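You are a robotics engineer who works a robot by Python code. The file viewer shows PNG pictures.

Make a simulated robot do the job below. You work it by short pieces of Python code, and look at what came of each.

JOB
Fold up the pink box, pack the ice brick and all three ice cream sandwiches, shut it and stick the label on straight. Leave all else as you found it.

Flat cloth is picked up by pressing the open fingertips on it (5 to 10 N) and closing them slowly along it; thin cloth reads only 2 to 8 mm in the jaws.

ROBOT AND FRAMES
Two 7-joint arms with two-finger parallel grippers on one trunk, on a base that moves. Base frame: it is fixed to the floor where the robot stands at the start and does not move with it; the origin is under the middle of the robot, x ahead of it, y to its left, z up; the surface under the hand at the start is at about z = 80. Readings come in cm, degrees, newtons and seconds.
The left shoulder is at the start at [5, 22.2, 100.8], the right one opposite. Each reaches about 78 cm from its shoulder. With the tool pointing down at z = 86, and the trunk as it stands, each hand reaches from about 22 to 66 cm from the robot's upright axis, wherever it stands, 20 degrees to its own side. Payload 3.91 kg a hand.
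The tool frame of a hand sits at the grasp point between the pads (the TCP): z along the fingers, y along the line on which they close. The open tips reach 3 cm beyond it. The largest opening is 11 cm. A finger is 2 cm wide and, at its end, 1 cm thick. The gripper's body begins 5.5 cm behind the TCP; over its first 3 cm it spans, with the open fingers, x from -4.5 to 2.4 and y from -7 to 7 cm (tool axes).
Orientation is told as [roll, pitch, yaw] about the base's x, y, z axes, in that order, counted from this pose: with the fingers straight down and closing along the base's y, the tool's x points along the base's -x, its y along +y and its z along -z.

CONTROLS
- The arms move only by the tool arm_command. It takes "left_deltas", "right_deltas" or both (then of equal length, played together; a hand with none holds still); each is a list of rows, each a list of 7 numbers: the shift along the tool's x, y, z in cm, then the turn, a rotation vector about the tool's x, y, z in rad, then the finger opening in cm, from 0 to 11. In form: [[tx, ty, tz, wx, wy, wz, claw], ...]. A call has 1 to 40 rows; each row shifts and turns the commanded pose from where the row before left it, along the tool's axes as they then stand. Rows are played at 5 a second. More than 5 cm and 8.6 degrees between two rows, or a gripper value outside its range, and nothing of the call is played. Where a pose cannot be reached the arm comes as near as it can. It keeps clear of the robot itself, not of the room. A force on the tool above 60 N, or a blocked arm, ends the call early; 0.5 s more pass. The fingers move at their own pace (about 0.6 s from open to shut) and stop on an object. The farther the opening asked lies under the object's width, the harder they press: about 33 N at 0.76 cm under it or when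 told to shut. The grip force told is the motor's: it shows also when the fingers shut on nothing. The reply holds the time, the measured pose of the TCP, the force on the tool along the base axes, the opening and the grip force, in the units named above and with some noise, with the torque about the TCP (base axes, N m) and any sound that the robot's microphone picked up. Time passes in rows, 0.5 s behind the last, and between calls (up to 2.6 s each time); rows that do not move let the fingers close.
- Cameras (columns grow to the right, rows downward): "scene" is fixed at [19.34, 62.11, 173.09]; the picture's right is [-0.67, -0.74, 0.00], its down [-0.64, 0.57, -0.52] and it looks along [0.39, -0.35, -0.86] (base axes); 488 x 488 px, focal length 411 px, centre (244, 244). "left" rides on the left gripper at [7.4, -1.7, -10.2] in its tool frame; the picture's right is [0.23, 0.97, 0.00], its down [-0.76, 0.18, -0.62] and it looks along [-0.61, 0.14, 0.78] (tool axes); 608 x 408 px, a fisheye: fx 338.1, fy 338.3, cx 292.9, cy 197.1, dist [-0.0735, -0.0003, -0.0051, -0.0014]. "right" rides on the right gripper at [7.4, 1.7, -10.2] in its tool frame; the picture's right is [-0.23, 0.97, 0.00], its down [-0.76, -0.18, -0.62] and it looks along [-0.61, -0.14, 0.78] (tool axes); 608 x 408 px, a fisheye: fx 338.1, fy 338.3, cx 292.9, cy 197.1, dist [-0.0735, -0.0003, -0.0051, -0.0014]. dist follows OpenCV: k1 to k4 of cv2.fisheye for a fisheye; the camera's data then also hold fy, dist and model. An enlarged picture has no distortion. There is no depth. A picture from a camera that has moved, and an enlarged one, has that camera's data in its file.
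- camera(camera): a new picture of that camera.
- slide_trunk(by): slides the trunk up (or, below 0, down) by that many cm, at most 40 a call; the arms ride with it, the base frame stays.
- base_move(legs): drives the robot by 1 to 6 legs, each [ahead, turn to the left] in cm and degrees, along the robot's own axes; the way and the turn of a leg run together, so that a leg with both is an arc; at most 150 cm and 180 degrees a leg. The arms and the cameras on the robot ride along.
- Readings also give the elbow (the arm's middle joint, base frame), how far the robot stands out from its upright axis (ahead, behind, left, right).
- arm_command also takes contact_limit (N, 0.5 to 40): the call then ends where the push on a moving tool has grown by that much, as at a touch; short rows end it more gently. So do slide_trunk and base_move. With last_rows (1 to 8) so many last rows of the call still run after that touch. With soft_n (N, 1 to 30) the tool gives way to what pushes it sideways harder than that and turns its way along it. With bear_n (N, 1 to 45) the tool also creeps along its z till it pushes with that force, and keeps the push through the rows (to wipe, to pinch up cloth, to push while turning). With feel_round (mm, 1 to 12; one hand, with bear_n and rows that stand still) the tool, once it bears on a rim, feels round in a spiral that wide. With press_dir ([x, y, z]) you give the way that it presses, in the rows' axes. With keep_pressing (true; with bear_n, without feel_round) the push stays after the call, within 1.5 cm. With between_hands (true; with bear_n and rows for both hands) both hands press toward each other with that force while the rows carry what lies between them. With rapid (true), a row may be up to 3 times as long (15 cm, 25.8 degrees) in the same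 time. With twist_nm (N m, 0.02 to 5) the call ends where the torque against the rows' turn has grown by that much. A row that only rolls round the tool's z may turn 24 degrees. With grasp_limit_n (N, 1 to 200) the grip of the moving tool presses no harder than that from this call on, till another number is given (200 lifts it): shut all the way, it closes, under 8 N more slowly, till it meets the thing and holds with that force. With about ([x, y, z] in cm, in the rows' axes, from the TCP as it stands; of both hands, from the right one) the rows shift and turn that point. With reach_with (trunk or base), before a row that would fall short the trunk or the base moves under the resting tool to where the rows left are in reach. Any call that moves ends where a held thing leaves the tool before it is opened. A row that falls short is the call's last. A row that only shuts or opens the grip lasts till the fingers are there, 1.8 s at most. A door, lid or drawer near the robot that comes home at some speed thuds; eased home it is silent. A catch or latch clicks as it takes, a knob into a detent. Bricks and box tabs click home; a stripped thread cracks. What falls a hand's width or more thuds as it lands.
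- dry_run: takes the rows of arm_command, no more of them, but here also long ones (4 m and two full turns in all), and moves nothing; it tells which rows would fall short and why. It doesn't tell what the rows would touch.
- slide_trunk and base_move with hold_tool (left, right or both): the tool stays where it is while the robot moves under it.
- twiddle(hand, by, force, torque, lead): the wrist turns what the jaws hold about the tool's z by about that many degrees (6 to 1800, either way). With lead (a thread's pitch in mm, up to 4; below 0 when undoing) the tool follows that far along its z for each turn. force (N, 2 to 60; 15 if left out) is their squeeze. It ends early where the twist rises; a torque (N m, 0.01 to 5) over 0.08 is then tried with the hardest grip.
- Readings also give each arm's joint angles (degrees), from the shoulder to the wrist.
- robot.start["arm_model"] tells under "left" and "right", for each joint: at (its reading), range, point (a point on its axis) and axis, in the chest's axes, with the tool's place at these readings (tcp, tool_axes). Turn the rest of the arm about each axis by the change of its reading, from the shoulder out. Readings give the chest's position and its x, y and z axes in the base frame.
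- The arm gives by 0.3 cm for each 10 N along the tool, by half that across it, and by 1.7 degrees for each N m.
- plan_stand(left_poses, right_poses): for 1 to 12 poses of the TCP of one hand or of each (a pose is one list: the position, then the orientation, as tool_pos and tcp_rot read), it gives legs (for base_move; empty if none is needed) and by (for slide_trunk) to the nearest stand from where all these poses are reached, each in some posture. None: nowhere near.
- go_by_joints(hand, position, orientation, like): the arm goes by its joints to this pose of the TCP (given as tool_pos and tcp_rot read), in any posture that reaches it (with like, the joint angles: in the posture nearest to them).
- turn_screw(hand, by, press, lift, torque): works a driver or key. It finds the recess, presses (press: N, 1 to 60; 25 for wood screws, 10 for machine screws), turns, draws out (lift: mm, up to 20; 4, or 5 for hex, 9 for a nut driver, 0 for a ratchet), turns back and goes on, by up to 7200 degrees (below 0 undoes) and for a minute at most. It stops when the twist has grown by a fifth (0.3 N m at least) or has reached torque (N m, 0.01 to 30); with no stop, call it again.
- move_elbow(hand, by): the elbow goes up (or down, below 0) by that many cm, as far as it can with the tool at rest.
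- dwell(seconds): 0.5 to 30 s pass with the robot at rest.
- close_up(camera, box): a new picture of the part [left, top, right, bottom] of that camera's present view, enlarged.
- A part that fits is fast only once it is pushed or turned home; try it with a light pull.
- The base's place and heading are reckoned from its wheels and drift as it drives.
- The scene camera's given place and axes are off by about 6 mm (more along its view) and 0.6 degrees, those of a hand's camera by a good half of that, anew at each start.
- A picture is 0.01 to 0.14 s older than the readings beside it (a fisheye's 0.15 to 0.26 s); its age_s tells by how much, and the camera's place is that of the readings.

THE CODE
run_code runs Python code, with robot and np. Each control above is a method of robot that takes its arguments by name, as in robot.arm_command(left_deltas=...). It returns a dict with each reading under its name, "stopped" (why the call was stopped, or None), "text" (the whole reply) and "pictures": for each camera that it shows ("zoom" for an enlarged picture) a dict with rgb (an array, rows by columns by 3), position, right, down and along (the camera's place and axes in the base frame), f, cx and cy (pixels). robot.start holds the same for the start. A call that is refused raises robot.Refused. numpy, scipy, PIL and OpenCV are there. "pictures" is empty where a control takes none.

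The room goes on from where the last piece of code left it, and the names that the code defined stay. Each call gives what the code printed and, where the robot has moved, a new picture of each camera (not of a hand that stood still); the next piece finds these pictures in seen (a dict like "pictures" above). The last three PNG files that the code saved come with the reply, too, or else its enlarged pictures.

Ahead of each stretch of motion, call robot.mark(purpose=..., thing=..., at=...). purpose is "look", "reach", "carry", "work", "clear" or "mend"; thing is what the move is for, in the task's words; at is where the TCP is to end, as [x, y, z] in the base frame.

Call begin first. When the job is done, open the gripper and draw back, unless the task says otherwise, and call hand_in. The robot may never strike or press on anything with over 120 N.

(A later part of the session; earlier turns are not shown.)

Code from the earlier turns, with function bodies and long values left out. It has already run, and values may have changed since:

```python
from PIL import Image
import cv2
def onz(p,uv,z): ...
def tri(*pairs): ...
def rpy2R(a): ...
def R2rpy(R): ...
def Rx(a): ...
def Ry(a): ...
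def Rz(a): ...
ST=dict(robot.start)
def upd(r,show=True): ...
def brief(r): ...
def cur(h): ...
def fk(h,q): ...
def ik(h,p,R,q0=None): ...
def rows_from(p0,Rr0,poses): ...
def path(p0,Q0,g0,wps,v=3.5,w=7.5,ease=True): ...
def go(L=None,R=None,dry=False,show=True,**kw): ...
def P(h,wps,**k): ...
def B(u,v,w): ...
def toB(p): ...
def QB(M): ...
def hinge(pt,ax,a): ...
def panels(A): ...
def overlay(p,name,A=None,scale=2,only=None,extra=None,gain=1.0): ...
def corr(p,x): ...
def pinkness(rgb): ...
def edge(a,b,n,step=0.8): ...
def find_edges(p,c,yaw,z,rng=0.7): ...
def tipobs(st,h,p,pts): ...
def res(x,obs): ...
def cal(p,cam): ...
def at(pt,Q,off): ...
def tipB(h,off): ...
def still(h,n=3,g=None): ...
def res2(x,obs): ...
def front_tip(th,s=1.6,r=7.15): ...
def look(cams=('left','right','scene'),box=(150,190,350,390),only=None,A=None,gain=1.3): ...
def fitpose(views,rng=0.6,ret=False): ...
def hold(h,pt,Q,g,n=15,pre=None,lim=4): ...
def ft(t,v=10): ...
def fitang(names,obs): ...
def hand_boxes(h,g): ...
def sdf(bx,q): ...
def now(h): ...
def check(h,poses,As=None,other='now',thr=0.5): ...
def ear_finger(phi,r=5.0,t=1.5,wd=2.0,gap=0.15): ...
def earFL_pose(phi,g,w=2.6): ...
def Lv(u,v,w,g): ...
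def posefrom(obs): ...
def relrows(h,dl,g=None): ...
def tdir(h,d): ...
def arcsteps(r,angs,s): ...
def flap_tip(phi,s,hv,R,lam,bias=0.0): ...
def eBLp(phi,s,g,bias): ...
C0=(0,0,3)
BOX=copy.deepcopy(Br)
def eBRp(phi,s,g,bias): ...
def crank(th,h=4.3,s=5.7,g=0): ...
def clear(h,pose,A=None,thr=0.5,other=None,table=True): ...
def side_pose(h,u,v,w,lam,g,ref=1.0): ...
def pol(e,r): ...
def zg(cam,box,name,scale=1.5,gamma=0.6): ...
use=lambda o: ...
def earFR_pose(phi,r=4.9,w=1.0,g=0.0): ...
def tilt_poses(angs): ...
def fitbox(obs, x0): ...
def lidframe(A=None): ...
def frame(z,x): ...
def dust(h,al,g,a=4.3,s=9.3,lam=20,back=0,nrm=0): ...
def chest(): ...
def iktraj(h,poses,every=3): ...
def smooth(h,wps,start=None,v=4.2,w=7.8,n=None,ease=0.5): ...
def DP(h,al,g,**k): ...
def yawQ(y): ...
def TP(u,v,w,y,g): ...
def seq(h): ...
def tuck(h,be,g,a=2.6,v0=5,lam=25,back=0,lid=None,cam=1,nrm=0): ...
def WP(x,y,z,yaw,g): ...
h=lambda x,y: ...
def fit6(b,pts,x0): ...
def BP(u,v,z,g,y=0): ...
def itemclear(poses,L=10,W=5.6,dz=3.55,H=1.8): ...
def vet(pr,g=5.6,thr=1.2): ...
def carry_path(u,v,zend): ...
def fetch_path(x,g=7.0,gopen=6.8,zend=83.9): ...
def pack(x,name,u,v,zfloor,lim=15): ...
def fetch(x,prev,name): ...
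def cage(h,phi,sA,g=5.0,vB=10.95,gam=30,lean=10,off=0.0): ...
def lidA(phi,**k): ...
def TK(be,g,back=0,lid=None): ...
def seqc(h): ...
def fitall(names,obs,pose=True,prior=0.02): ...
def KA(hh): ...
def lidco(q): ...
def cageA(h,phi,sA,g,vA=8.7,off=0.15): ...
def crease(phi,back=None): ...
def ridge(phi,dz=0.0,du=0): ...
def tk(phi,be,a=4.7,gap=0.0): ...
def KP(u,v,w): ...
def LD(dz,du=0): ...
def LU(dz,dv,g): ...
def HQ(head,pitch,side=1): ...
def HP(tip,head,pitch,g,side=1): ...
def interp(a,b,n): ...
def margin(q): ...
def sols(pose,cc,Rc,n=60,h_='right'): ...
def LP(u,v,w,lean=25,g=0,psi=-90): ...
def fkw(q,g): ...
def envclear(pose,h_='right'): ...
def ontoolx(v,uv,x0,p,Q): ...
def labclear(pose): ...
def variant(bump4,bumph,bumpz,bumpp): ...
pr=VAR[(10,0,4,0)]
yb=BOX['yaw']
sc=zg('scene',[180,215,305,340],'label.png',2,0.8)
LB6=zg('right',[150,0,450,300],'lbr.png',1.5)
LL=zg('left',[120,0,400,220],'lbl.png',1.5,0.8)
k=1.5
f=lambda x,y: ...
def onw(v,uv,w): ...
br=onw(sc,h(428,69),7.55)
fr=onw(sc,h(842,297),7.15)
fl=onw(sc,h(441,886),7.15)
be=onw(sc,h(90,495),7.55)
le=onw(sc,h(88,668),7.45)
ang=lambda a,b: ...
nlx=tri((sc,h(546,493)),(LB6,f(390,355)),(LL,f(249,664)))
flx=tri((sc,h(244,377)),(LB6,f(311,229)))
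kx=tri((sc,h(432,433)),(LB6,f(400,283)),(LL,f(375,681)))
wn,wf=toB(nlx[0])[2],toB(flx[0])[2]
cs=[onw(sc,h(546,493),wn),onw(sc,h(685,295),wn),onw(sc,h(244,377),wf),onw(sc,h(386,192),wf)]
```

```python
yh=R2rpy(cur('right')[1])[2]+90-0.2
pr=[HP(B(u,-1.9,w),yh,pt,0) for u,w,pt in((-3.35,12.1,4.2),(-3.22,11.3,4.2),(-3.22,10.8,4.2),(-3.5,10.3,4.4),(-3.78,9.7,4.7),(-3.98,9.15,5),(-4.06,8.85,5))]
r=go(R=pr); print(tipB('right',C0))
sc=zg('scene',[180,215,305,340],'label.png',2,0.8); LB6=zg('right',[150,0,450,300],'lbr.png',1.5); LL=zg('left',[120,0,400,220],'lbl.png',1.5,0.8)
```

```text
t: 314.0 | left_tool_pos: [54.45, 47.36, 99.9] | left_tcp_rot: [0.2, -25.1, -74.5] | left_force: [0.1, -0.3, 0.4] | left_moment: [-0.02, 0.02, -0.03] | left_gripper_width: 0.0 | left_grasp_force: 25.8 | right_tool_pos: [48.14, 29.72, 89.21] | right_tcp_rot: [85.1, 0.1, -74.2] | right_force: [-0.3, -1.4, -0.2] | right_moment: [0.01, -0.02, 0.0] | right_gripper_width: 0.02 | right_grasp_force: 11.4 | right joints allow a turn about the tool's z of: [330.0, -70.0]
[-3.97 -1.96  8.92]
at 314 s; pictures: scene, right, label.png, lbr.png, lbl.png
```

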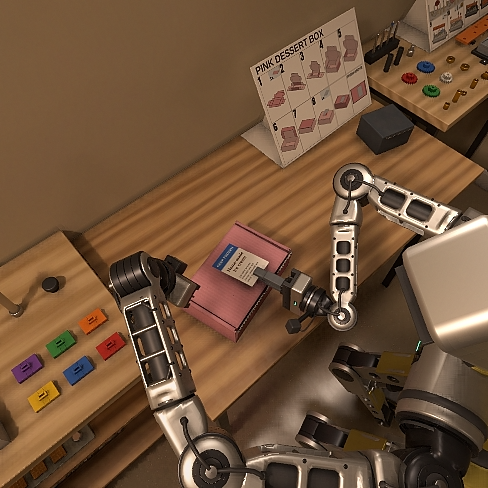

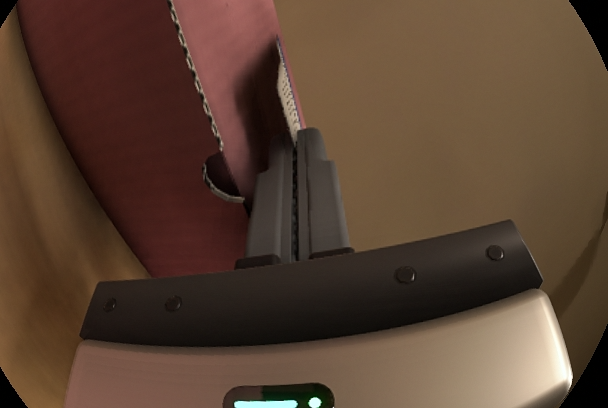

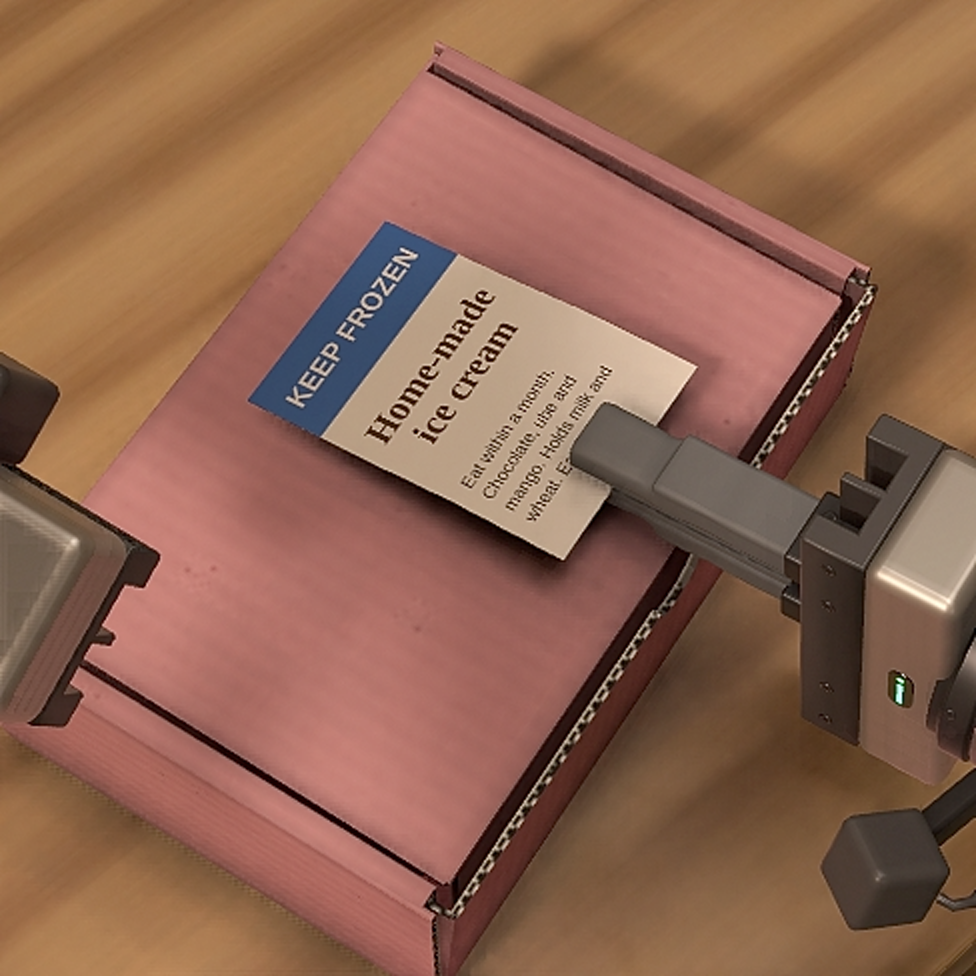

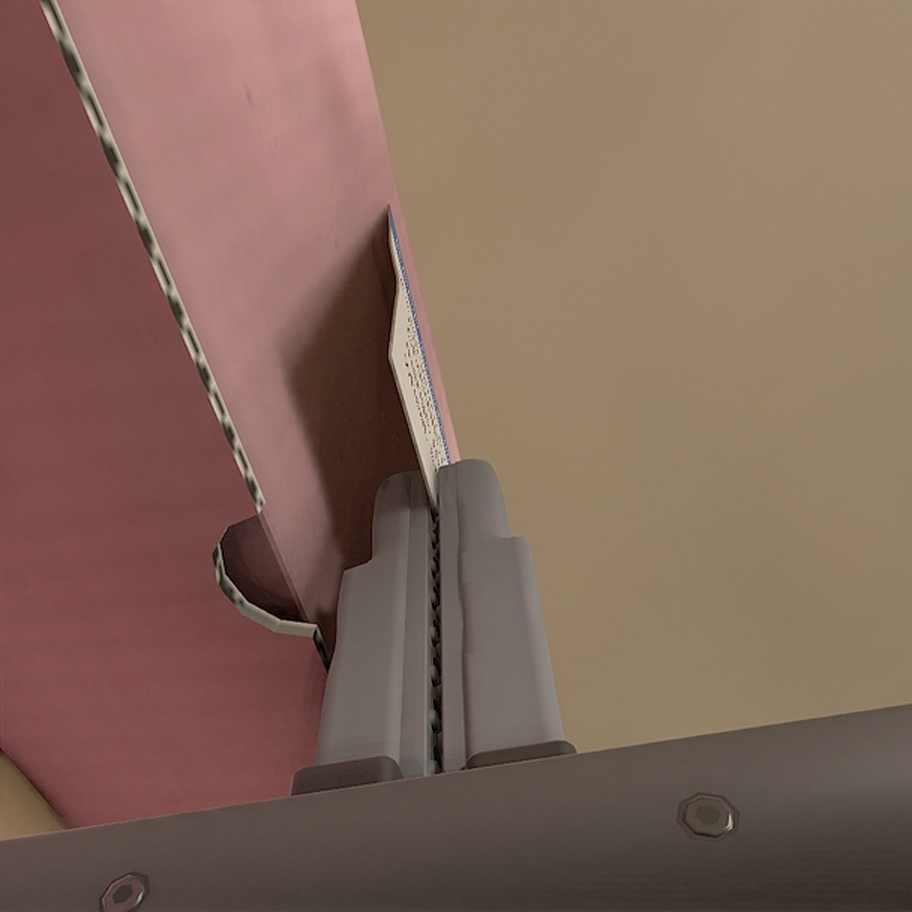

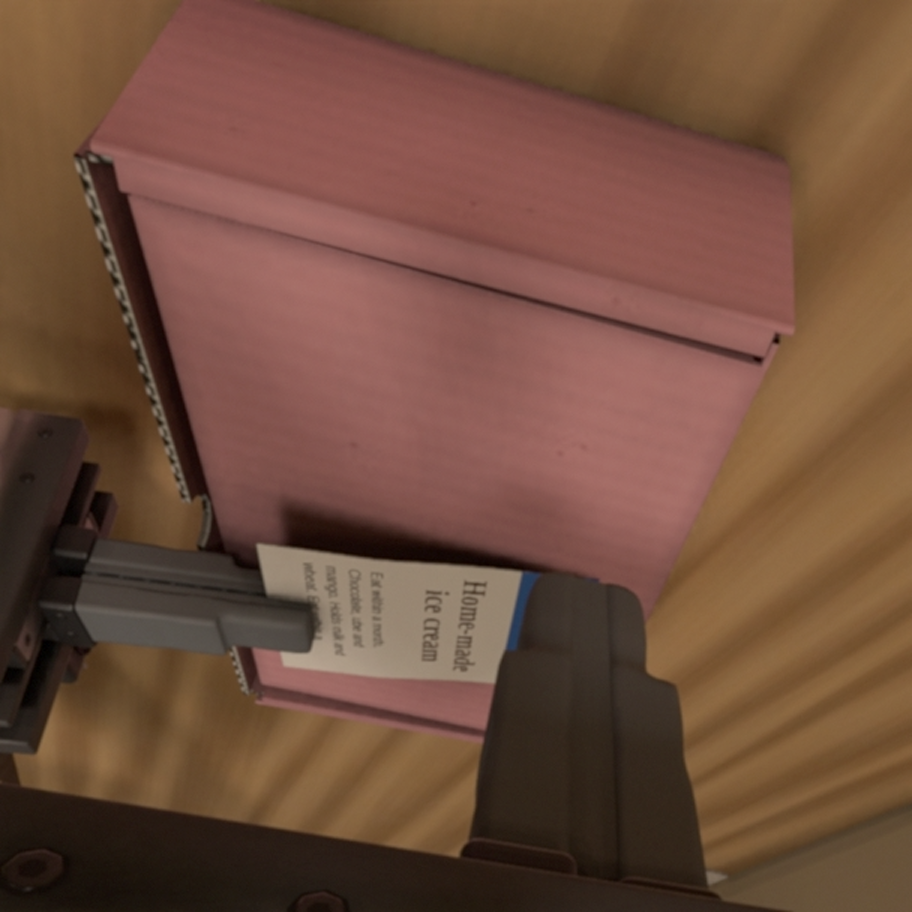

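```python
cs=[onw(sc,h(565,561),9.05),onw(sc,h(698,368),9.05),onw(sc,h(247,400),7.52),onw(sc,h(386,221),7.52)]; print(np.round(cs,2))
print('label angle: near edge',ang(cs[1],cs[0])-90,'far edge',ang(cs[3],cs[2])-90,'left',ang(cs[0],cs[2]),'right',ang(cs[1],cs[3]))
print(toB(tri((sc,h(247,400)),(LB6,f(389,206)))[0]),toB(tri((sc,h(565,561)),(LB6,f(389,356)),(LL,f(257,544)))[0]))
def LP(u,v,w,lean=12,g=0,psi=-90):
    # lowest edge of the closed, leaning tips at (u,v,w)
    Q=QB(Rx(-lean)@Rz(psi)); return (at((u,v,w),Q,(1,0,3)),Q,g)
for x in(LP(4.1,-1.9,7.5),LP(0.2,-1.9,7.4),LP(-4.4,-1.9,7.3)): print(clear('left',x,None,0.5,now('right')))
pl=smooth('left',[LP(4.1,2.5,12.5,16),LP(4.1,-1.7,9.6),LP(4.1,-1.9,8.5)],v=3.2); iktraj('left',pl); go(L=pl+[LP(4.1,-1.9,7.2)],dry=True);
```

```text
[[-5.6   1.85  9.05]
 [-5.56 -5.66  9.05]
 [ 5.68  1.88  7.52]
 [ 5.69 -5.65  7.52]]
label angle: near edge 0.3125540965472453 far edge 0.013079374962657653 left 0.17502896007200203 right 0.05886903268238263
[5.73 1.84 7.39] [-5.48  1.78  8.87]
['tip+/lid 0.21', 'tip-/lid 0.22']
['tip+/lid 0.17', 'tip-/lid 0.19', 'HANDS 2.6 fing- tip+']
['tip+/lid 0.15', 'tip-/lid 0.17', 'HANDS -0.5 tip- tip+']
0 [ 98.  25. -81.  66. 109. -89. -48.] 0.0 elbow [ 27.  61. 110.]
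3 [ 97.   9. -86.  58. 103. -87. -42.] 0.0 elbow [ 31.  54. 109.]
5 [ 95.   1. -89.  53. 101. -85. -41.] 0.0 elbow [ 33.  50. 108.]
dry: every row is in reach
at 314 s; pictures: scene
```

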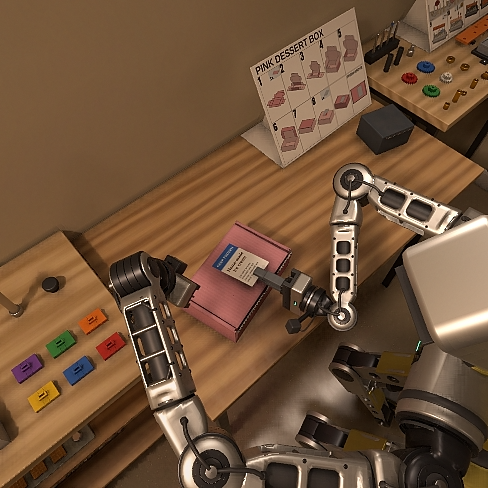

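```python
pl=smooth('left',[LP(4.1,2.5,12.5,13),LP(4.1,-0.8,9.6,5),LP(4.1,-1.0,8.3,4)],v=3.2)
d=go(L=pl+[LP(4.1,-1.0,7.0,4)],dry=True)
if 'every row' in d['text']:
    robot.mark(purpose='work',thing='label',at=[float(t) for t in LP(4.1,-1.0,7.5,4)[0]])
    r=go(L=pl)
    r=upd(robot.arm_command(left_deltas=relrows('left',[(0,0,-0.3)]*5,0),contact_limit=4.0))
    r=upd(robot.arm_command(left_deltas=still('left',4,0),bear_n=7,keep_pressing=True))
    print(tipB('left',(1,0,3)))
    sc=zg('scene',[180,215,305,340],'label.png',2,0.8); LB6=zg('right',[150,0,450,300],'lbr.png',1.5)
```

```text
dry: every row is in reach
t: 315.5 | left_tool_pos: [58.96, 32.8, 91.28] | left_tcp_rot: [-0.2, -3.6, -74.2] | left_force: [0.2, -0.7, 0.4] | left_moment: [-0.01, -0.01, 0.01] | left_gripper_width: 0.0 | left_grasp_force: 26.3 | right_tool_pos: [48.16, 29.71, 89.2] | right_tcp_rot: [85.1, 0.1, -74.2] | right_force: [0.2, 0.3, -0.5] | right_moment: [0.03, -0.02, 0.03] | right_gripper_width: 0.02 | right_grasp_force: 11.1 | left joints allow a turn about the tool's z of: [130.0, -220.0]
t: 316.9 | left_tool_pos: [58.89, 32.77, 90.71] | left_tcp_rot: [-0.2, -3.8, -74.1] | left_force: [-0.6, -0.1, 0.8] | left_moment: [0.02, 0.05, 0.01] | left_gripper_width: 0.0 | left_grasp_force: 25.2 | right_tool_pos: [48.17, 29.72, 89.2] | right_tcp_rot: [85.1, 0.1, -74.2] | right_force: [0.1, -0.5, 0.2] | right_moment: [-0.04, 0.03, 0.04] | right_gripper_width: 0.02 | right_grasp_force: 11.0 | left joints allow a turn about the tool's z of: [130.0, -210.0] | stopped in row 5 (left hand): the force on the tool changed by as much as was asked; the commanded pose now lies on the row's line, as far along as the tool got
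t: 317.9 | left_tool_pos: [58.87, 32.76, 90.68] | left_tcp_rot: [-0.1, -3.8, -74.1] | left_force: [-0.7, 0.4, 8.6] | left_mean force: [-0.66, 0.27, 5.0] | left_still pressing with: 7 | left_moment: [0.08, 0.03, -0.02] | left_gripper_width: 0.0 | left_grasp_force: 26.2 | right_tool_pos: [48.19, 29.73, 89.2] | right_tcp_rot: [85.1, 0.0, -74.2] | right_force: [1.9, 0.7, -1.2] | right_mean force: [1.86, 0.22, -0.66] | right_moment: [0.01, -0.01, 0.01] | right_gripper_width: 0.02 | right_grasp_force: 11.2 | left joints allow a turn about the tool's z of: [130.0, -210.0]
[ 4.18 -1.14  7.59]
at 318 s; pictures: scene, left, label.png, lbr.png
```

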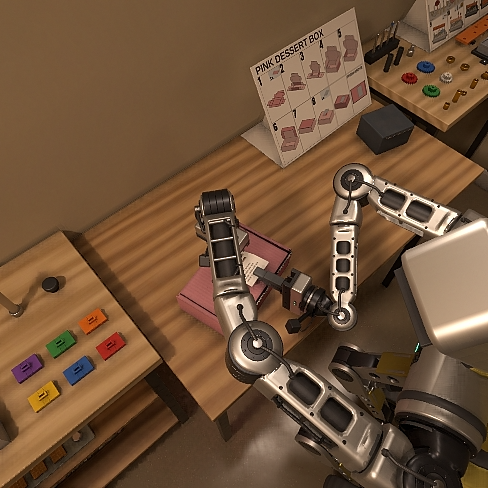

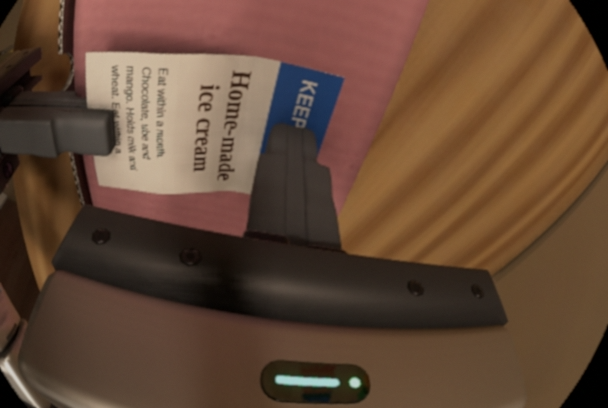

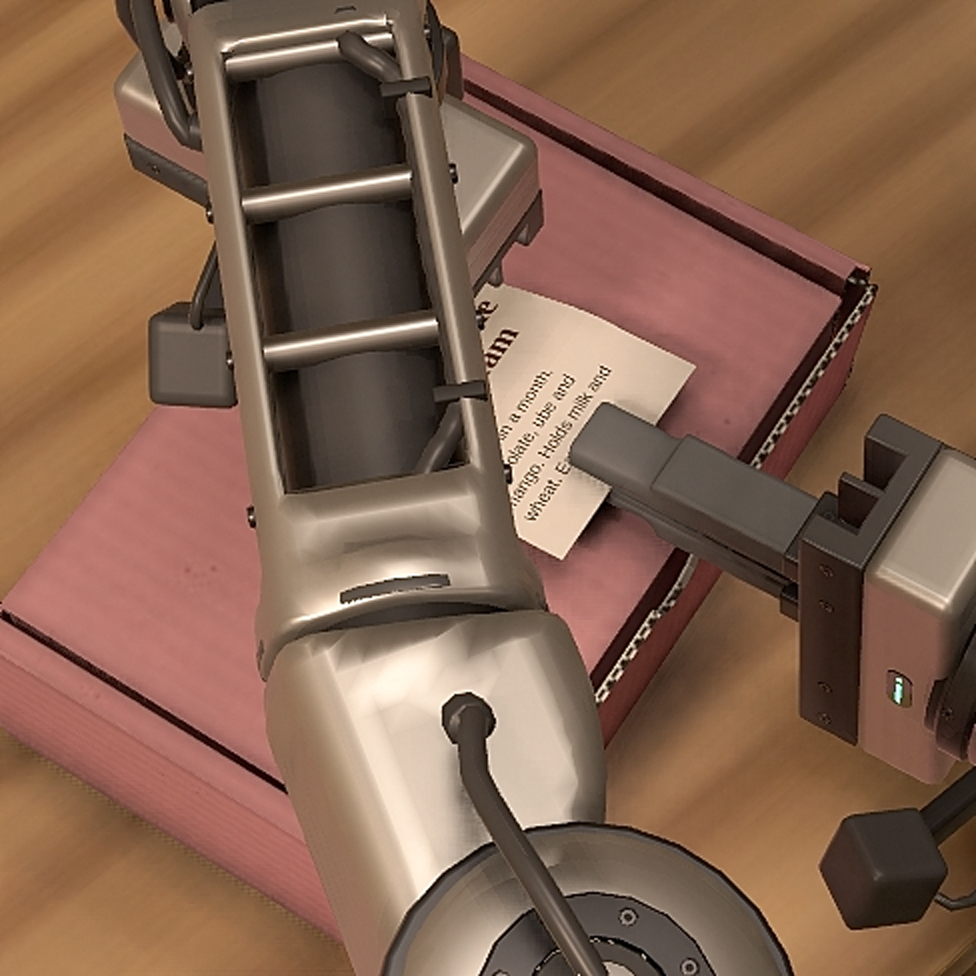

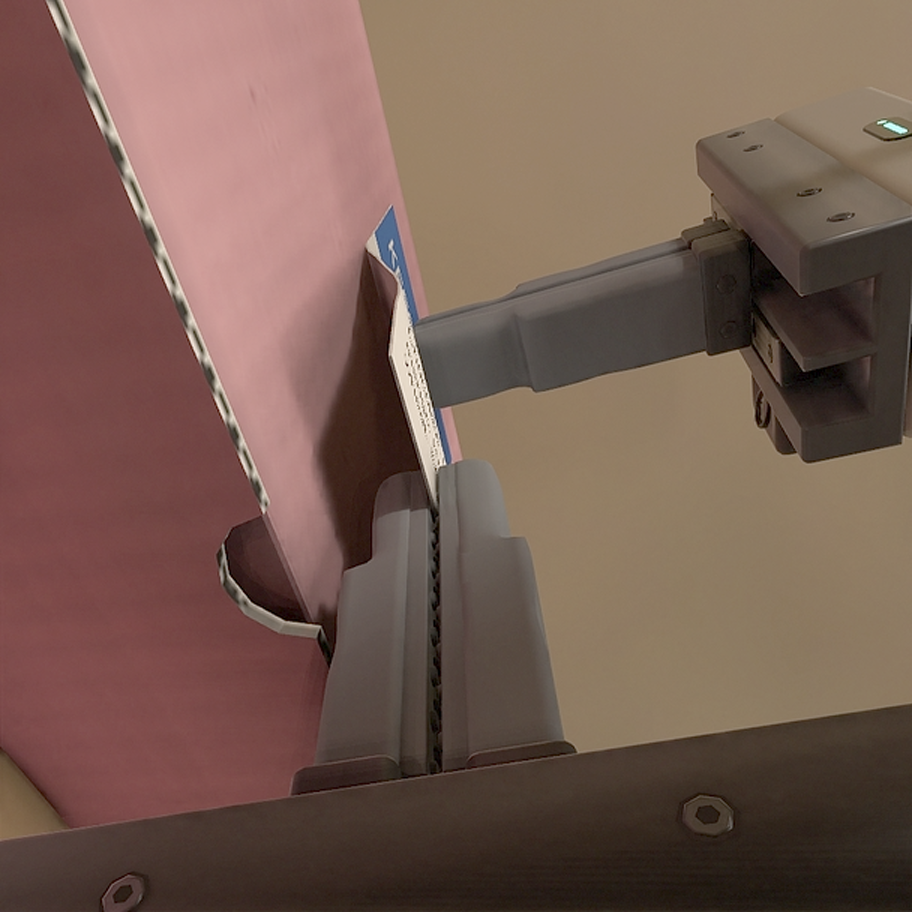

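```python
base=[HP(B(-4.0,-1.95,9.1),yh,5,0.6),HP(B(-4.1,-1.95,9.35),yh,5.5,1.3),HP(B(-4.9,-2.1,9.4),yh+2,6.5,1.5),HP(B(-5.9,-2.4,9.4),yh+4.5,7.5,1.5),HP(B(-6.9,-2.9,9.5),yh+7,8.5,1.5)]
for tail in([HP(B(-7.3,-7,11),yh+12,9,2),HP(B(-5.5,-15,13),yh+14,8,3),HP(B(-4,-21,14),yh+14,7,3)],[HP(B(-7.3,-7,10.5),yh+8,7,2),HP(B(-5,-15,12),yh+8,5,3),HP(B(-2,-21,13),yh+8,4,3)]):
    pr=base+smooth('right',tail,start=base[-1],v=3.5)
    print(len(pr),[x for x in [clear('right',a_,None,0.25,now('left')) for a_ in pr] if x]); d=go(R=pr,dry=True)
    if 'every row' in d['text']: break
if 'every row' in d['text']:
    robot.mark(purpose='clear',thing='label',at=[float(t) for t in pr[-1][0]])
    r=go(R=pr)
    LL=zg('left',[40,0,400,260],'lbl.png',1.5,0.8)
```

```text
11 [['fing-/front 0.24'], ['fing-/front 0.18']]
dry: right hand would fall short: row 7, 8, 9, 10, 11 (row 7: joint 4 at its end (1 is at the shoulder); short by 2.0 cm and 1.0 degrees; the last pose is in reach with the trunk moved by 5.0 cm; with reach_with the robot looks for a place from which the rows are in reach)
11 [['fing-/front 0.24'], ['fing-/front 0.18']]
dry: right hand would fall short: row 8, 9 (row 8: joint 4 at its end (1 is at the shoulder); short by 3.8 cm and 1.0 degrees; another posture of the arm reaches the last pose; with reach_with the robot looks for a place from which the rows are in reach)
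at 318 s; pictures: scene
```

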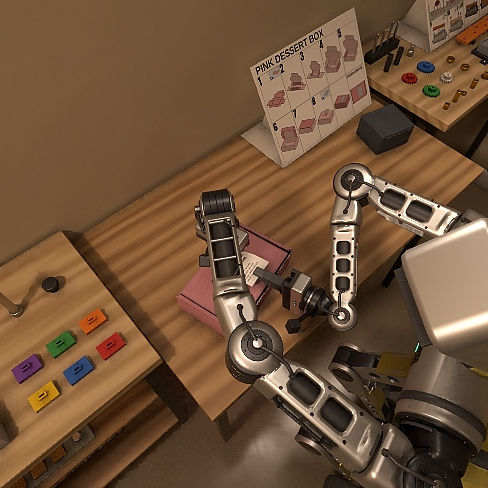

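```python
base=[HP(B(-4.0,-1.95,9.1),yh,5,0.5),HP(B(-4.1,-1.95,9.4),yh,5.5,1.2),HP(B(-4.9,-2.1,9.45),yh+2,6.5,1.3),HP(B(-5.9,-2.4,9.5),yh+5,7.5,1.3),HP(B(-6.9,-2.8,9.7),yh+10,8.5,1.3)]
for tail in([HP(B(-7.0,-4.5,11),yh+24,10,1.8),HP(B(-5.5,-10,13),yh+42,10,2.5),HP(B(-4,-17,14.5),yh+48,10,3)],[HP(B(-7.0,-4,11),yh+28,10,1.8),HP(B(-5,-9,13),yh+50,10,2.5),HP(B(-3.5,-16,14.5),yh+58,10,3)]):
    pr=base+smooth('right',tail,start=base[-1],v=3.5)
    bad=[x for x in [clear('right',a_,None,0.2,now('left')) for a_ in pr] if x]; print(len(pr),bad,[envclear(x)['box'] for x in pr]); d=go(R=pr,dry=True)
    if 'every row' in d['text']: break
if 'every row' in d['text'] and not bad:
    robot.mark(purpose='clear',thing='label',at=[float(t) for t in pr[-1][0]])
    r=go(R=pr)
    LL=zg('left',[40,0,400,260],'lbl.png',1.5,0.8)
```

```text
12 [] [-0.2, -0.3, -0.2, -0.1, 0.3, 0.8, 1.3, 2.0, 2.7, 3.4, 4.4, 6.0]
dry: right hand would fall short: row 8 (row 8: joint 4 at its end (1 is at the shoulder); short by 1.8 cm and 5.0 degrees; another posture of the arm reaches the last pose; with reach_with the robot looks for a place from which the rows are in reach)
13 [] [-0.2, -0.3, -0.2, -0.1, 0.3, 0.7, 1.1, 1.5, 2.1, 2.8, 3.3, 4.1, 5.5]
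dry: every row is in reach
t: 322.0 | left_tool_pos: [58.88, 32.76, 90.68] | left_tcp_rot: [0.1, -3.9, -74.2] | left_force: [-0.3, -1.3, 7.6] | left_still pressing with: 7 | left_moment: [0.05, 0.0, 0.0] | left_gripper_width: 0.0 | left_grasp_force: 26.3 | right_tool_pos: [54.24, 14.19, 94.99] | right_tcp_rot: [79.8, -0.2, -16.9] | right_force: [-0.2, 0.1, 0.1] | right_moment: [-0.01, -0.02, -0.01] | right_gripper_width: 3.01 | right_grasp_force: 0.0 | right joints allow a turn about the tool's z of: [360.0, -40.0]
at 322 s; pictures: scene, right, lbl.png
```

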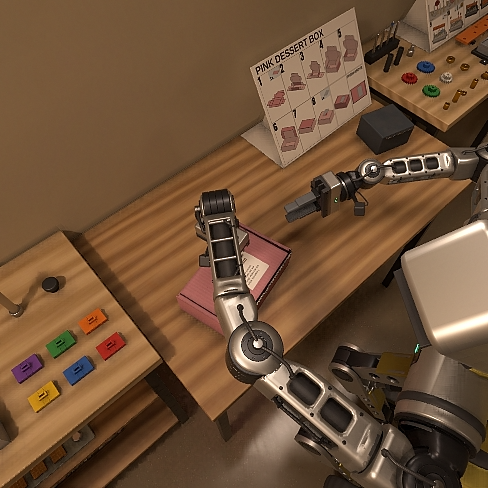

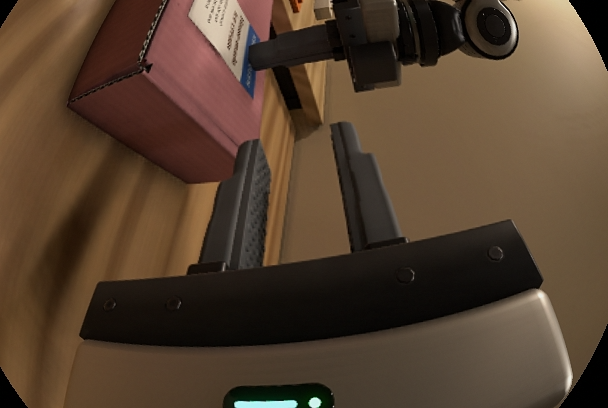

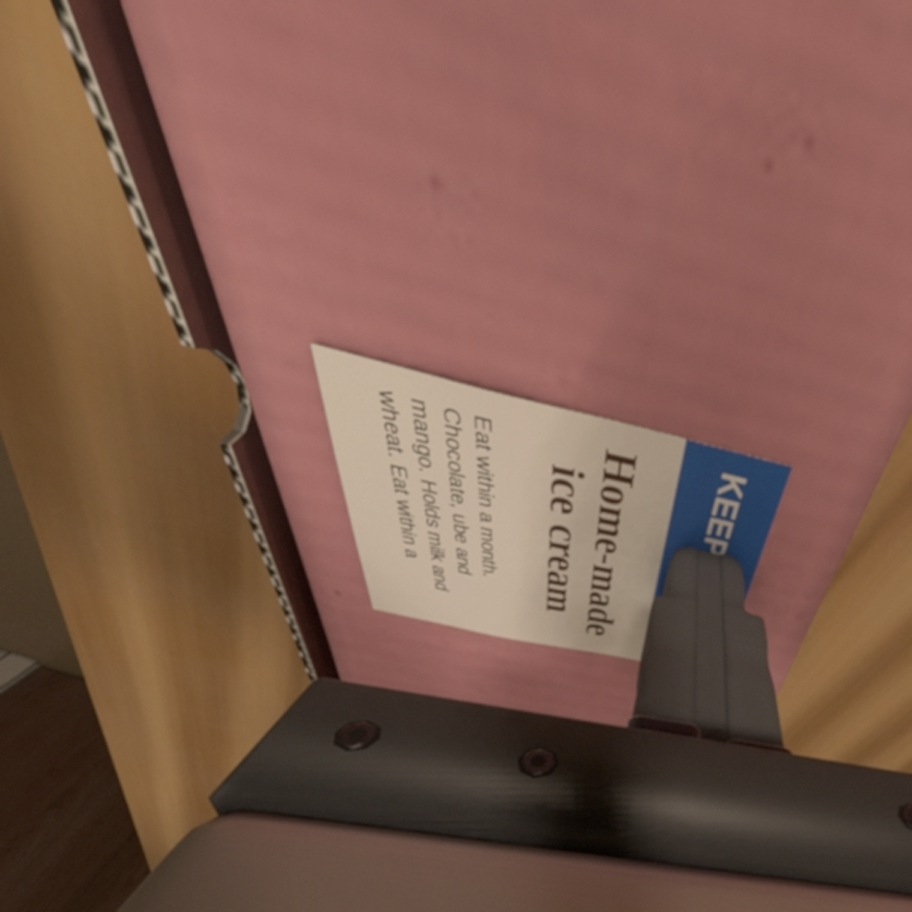

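```python
def dab(u,v,w):
    t=tipB('left',(1,0,3))
    pl=[LP(t[0],t[1],t[2]+0.6,4),LP((t[0]+u)/2,(t[1]+v)/2,w+1.1,4),LP(u,v,w+0.8,4),LP(u,v,w+0.45,4)]
    robot.mark(purpose='work',thing='label',at=[float(x) for x in LP(u,v,w,4)[0]])
    r=go(L=pl,show=False)
    r=upd(robot.arm_command(left_deltas=relrows('left',[(0,0,-0.3)]*4,0),contact_limit=4.0),False)
    r=upd(robot.arm_command(left_deltas=still('left',5,0),bear_n=8)); print(tipB('left',(1,0,3)))
dab(0.1,-1.0,7.5); dab(-3.9,-1.0,7.35)
LL=zg('left',[140,0,520,260],'lbl.png',1.5,0.8); LB6=zg('right',[100,0,340,160],'lbr.png',1.5)
```

```text
t: 325.4 | left_tool_pos: [54.86, 31.74, 90.5] | left_tcp_rot: [0.0, -3.9, -74.0] | left_force: [-0.6, 0.0, 7.7] | left_mean force: [-0.62, 0.34, 7.01] | left_moment: [0.07, 0.0, 0.01] | left_gripper_width: 0.0 | left_grasp_force: 25.7 | right_tool_pos: [54.23, 14.22, 94.96] | right_tcp_rot: [80.0, 0.0, -17.0] | right_force: [-0.6, -0.8, -0.2] | right_mean force: [0.14, -0.17, -0.17] | right_moment: [0.01, 0.0, 0.0] | right_gripper_width: 3.01 | right_grasp_force: 0.0 | left joints allow a turn about the tool's z of: [140.0, -200.0]
[ 0.05 -1.04  7.41]
t: 328.9 | left_tool_pos: [51.15, 30.86, 90.34] | left_tcp_rot: [-0.3, -4.2, -74.6] | left_force: [-1.1, -0.1, 8.7] | left_mean force: [-0.4, 0.07, 7.51] | left_moment: [0.05, -0.02, -0.01] | left_gripper_width: 0.0 | left_grasp_force: 25.6 | right_tool_pos: [54.24, 14.22, 94.96] | right_tcp_rot: [80.0, 0.0, -17.0] | right_force: [0.6, 0.3, 0.2] | right_mean force: [0.05, -0.14, -0.03] | right_moment: [0.01, 0.0, 0.0] | right_gripper_width: 3.01 | right_grasp_force: 0.0 | left joints allow a turn about the tool's z of: [150.0, -220.0]
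[-3.77 -0.9   7.24]
at 329 s; pictures: scene, left, lbl.png, lbr.png
```

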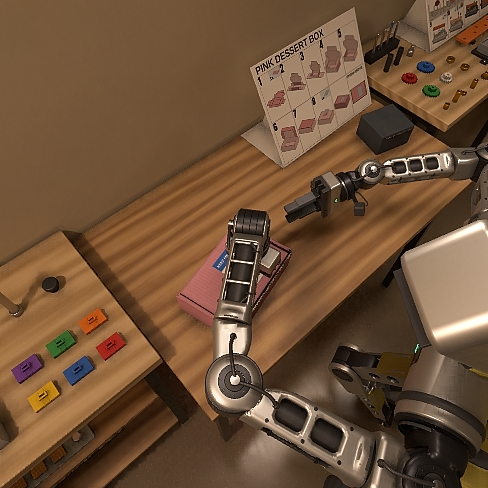

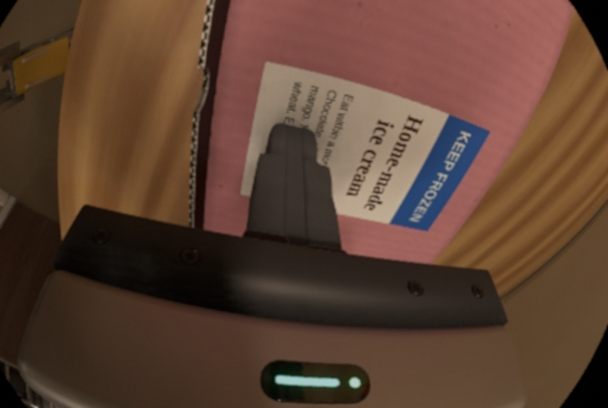

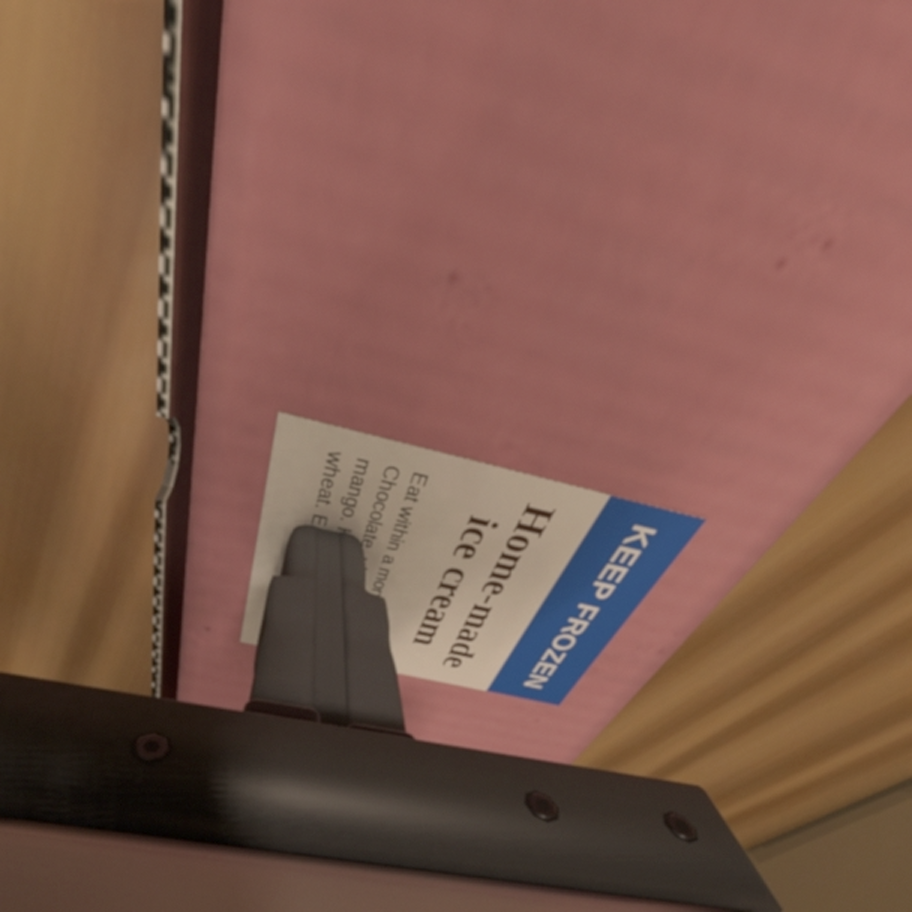

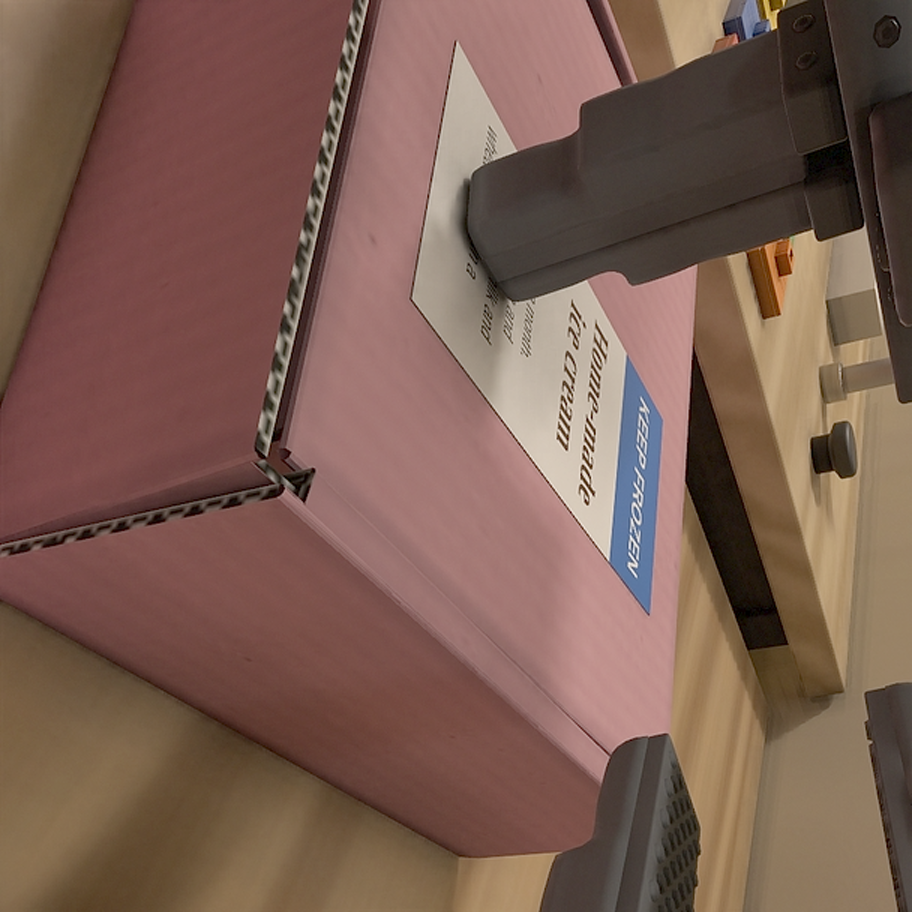

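```python
A0=zg('right',[100,0,340,160],'a0.png',1.5)
robot.mark(purpose='work',thing='label',at=[float(x) for x in LP(-3.9,-2.9,7.25,4)[0]])
r=upd(robot.arm_command(left_deltas=relrows('left',[(0,-0.4,0)]*3,0),bear_n=6)); print(tipB('left',(1,0,3)))
A1=zg('right',[100,0,340,160],'a1.png',1.5)
Image.fromarray(cv2.resize(np.abs(A0['rgb'].astype(int)-A1['rgb']).clip(0,80).astype(np.uint8)*3,None,fx=1.5,fy=1.5)).save('diff.png')
```

```text
t: 329.9 | left_tool_pos: [51.32, 29.85, 90.44] | left_tcp_rot: [-0.2, -3.8, -74.5] | left_force: [0.1, 3.0, 4.6] | left_moment: [0.11, -0.01, 0.03] | left_gripper_width: 0.0 | left_grasp_force: 25.6 | right_tool_pos: [54.26, 14.23, 94.96] | right_tcp_rot: [80.0, 0.0, -17.0] | right_force: [-0.2, 0.4, -1.3] | right_moment: [-0.01, 0.0, 0.0] | right_gripper_width: 3.01 | right_grasp_force: 0.1 | left joints allow a turn about the tool's z of: [150.0, -220.0]
[-3.87 -1.9   7.35]
at 330 s; pictures: scene, left, a0.png, a1.png, diff.png
```

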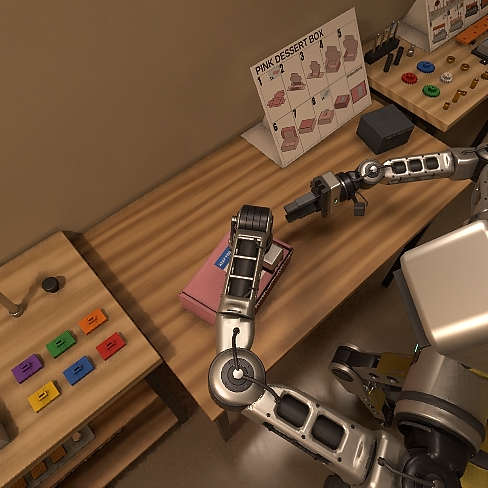

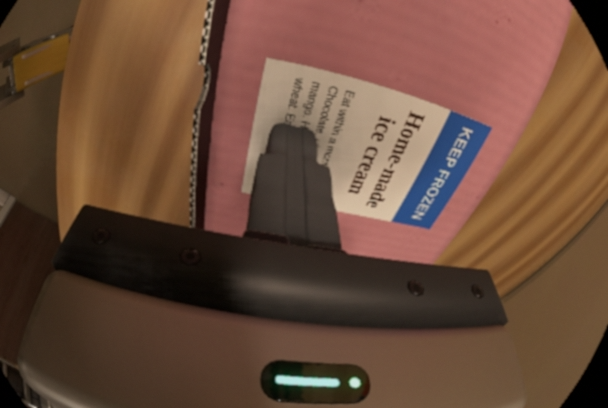

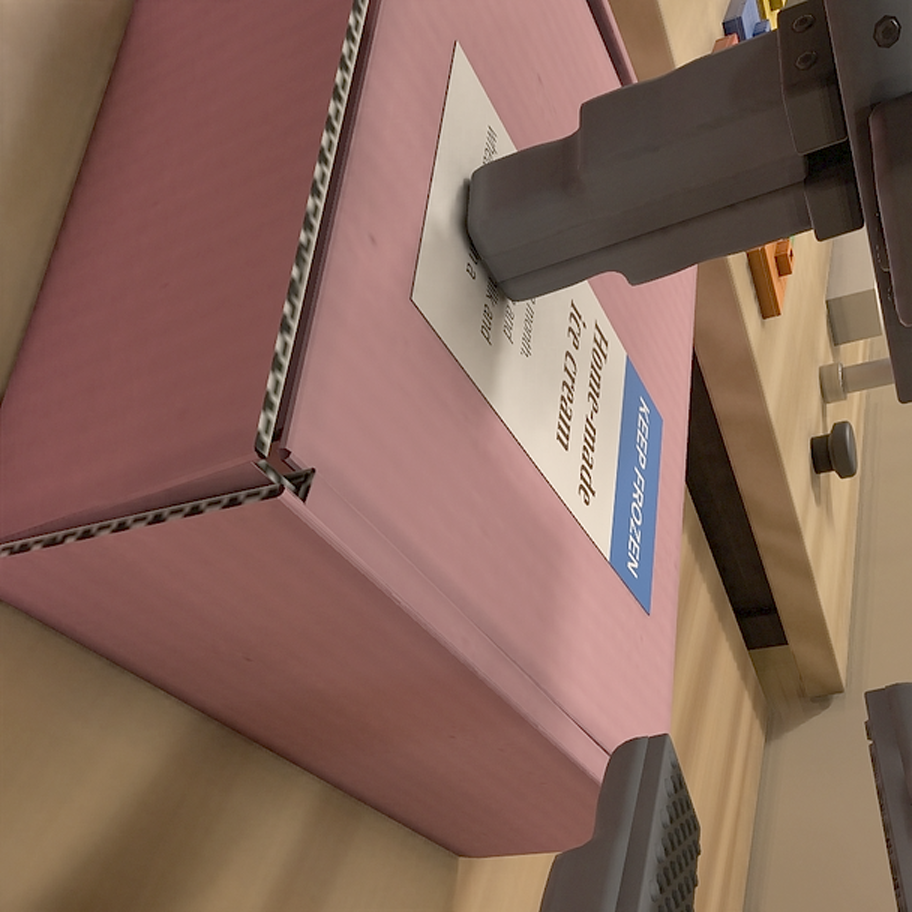

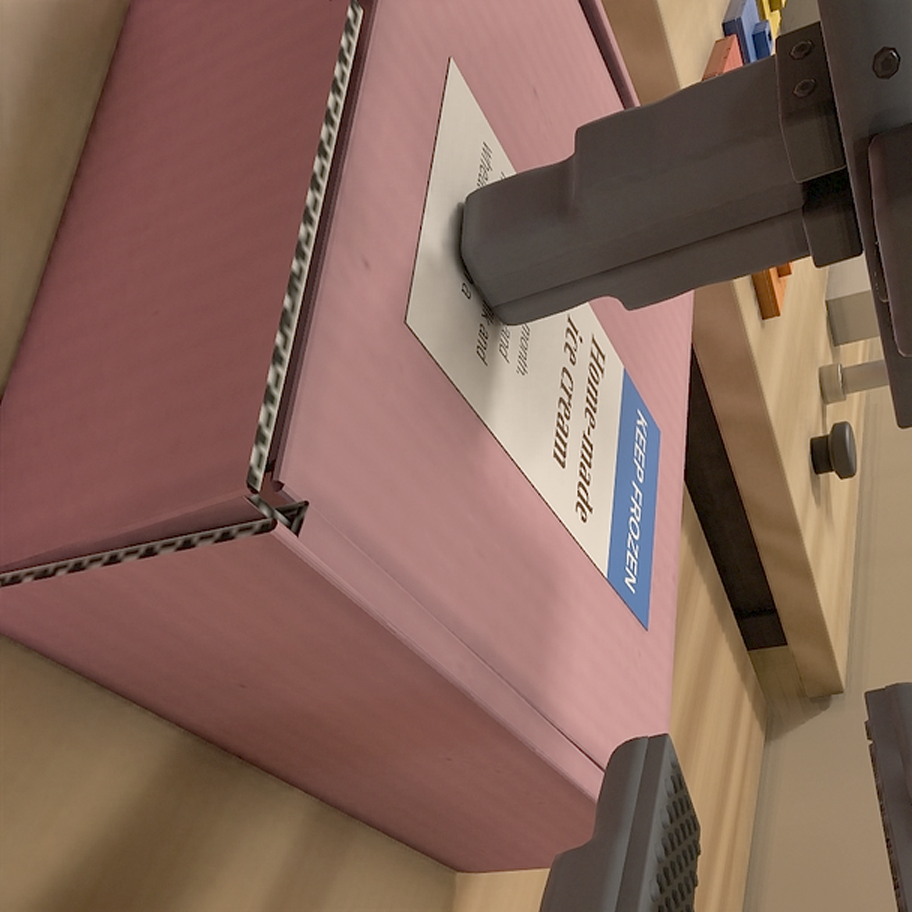

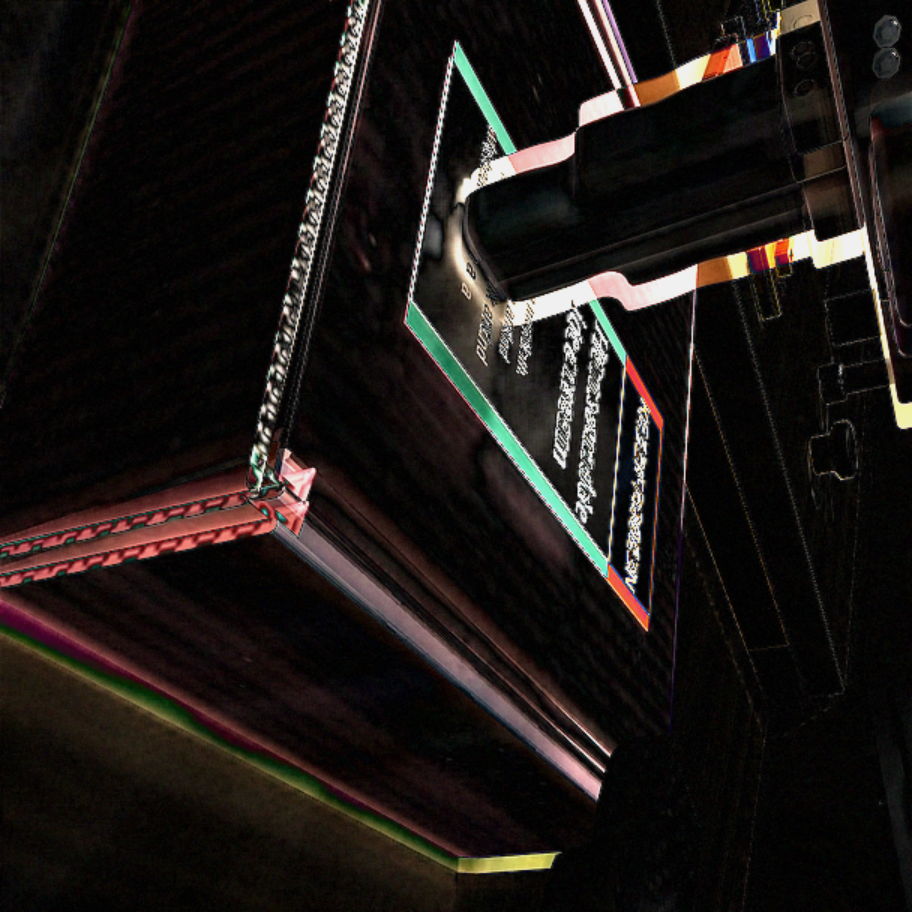

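```python
t=tipB('left',(1,0,3))
pl=[LP(t[0],t[1],t[2]+0.8,4)]; pl+=smooth('left',[LP(t[0],t[1]+1.5,13,6,2),LP(-5,12,22,14,6),LP(-7,19,25,16,8)],start=pl[0],v=4)
p,Q,g=now('right'); pr=smooth('right',[(p-Q[:,2]*11+np.array([0,0,5]),Q,8)],n=len(pl))
print(len(pl),len(pr),[envclear(x) for x in pr[-1:]],[x for x in [clear('left',a_,None,1.0) for a_ in pl[1:]] if x])
d=go(L=pl,R=pr,dry=True)
if 'every row' in d['text']:
    robot.mark(purpose='clear',thing='pink box',at=[float(x) for x in pl[-1][0]])
    r=go(L=pl,R=pr)
    sc=zg('scene',[172,212,307,347],'final.png',2,0.8); RF=zg('right',[100,0,400,220],'rf.png',1.5); LF=zg('left',[130,0,480,260],'lf.png',1.5,0.8)
```

```text
9 9 [{'disp': 19.2, 'label': 18.5, 'table': 16.3, 'card': 18.0, 'box': 15.7}] []
dry: every row is in reach
t: 333.8 | left_tool_pos: [42.26, 49.82, 107.81] | left_tcp_rot: [0.1, -16.2, -74.5] | left_force: [0.7, 0.1, -0.3] | left_moment: [0.04, 0.0, 0.01] | left_gripper_width: 8.04 | left_grasp_force: 0.0 | right_tool_pos: [50.98, 3.97, 102.01] | right_tcp_rot: [79.9, 0.0, -16.9] | right_force: [-0.3, 0.2, -0.1] | right_moment: [0.01, -0.02, -0.01] | right_gripper_width: 8.04 | right_grasp_force: 0.0 | left joints allow a turn about the tool's z of: [130.0, -220.0] | right joints allow a turn about the tool's z of: [320.0, -50.0]
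at 334 s; pictures: scene, right, left, final.png, rf.png, lf.png
```

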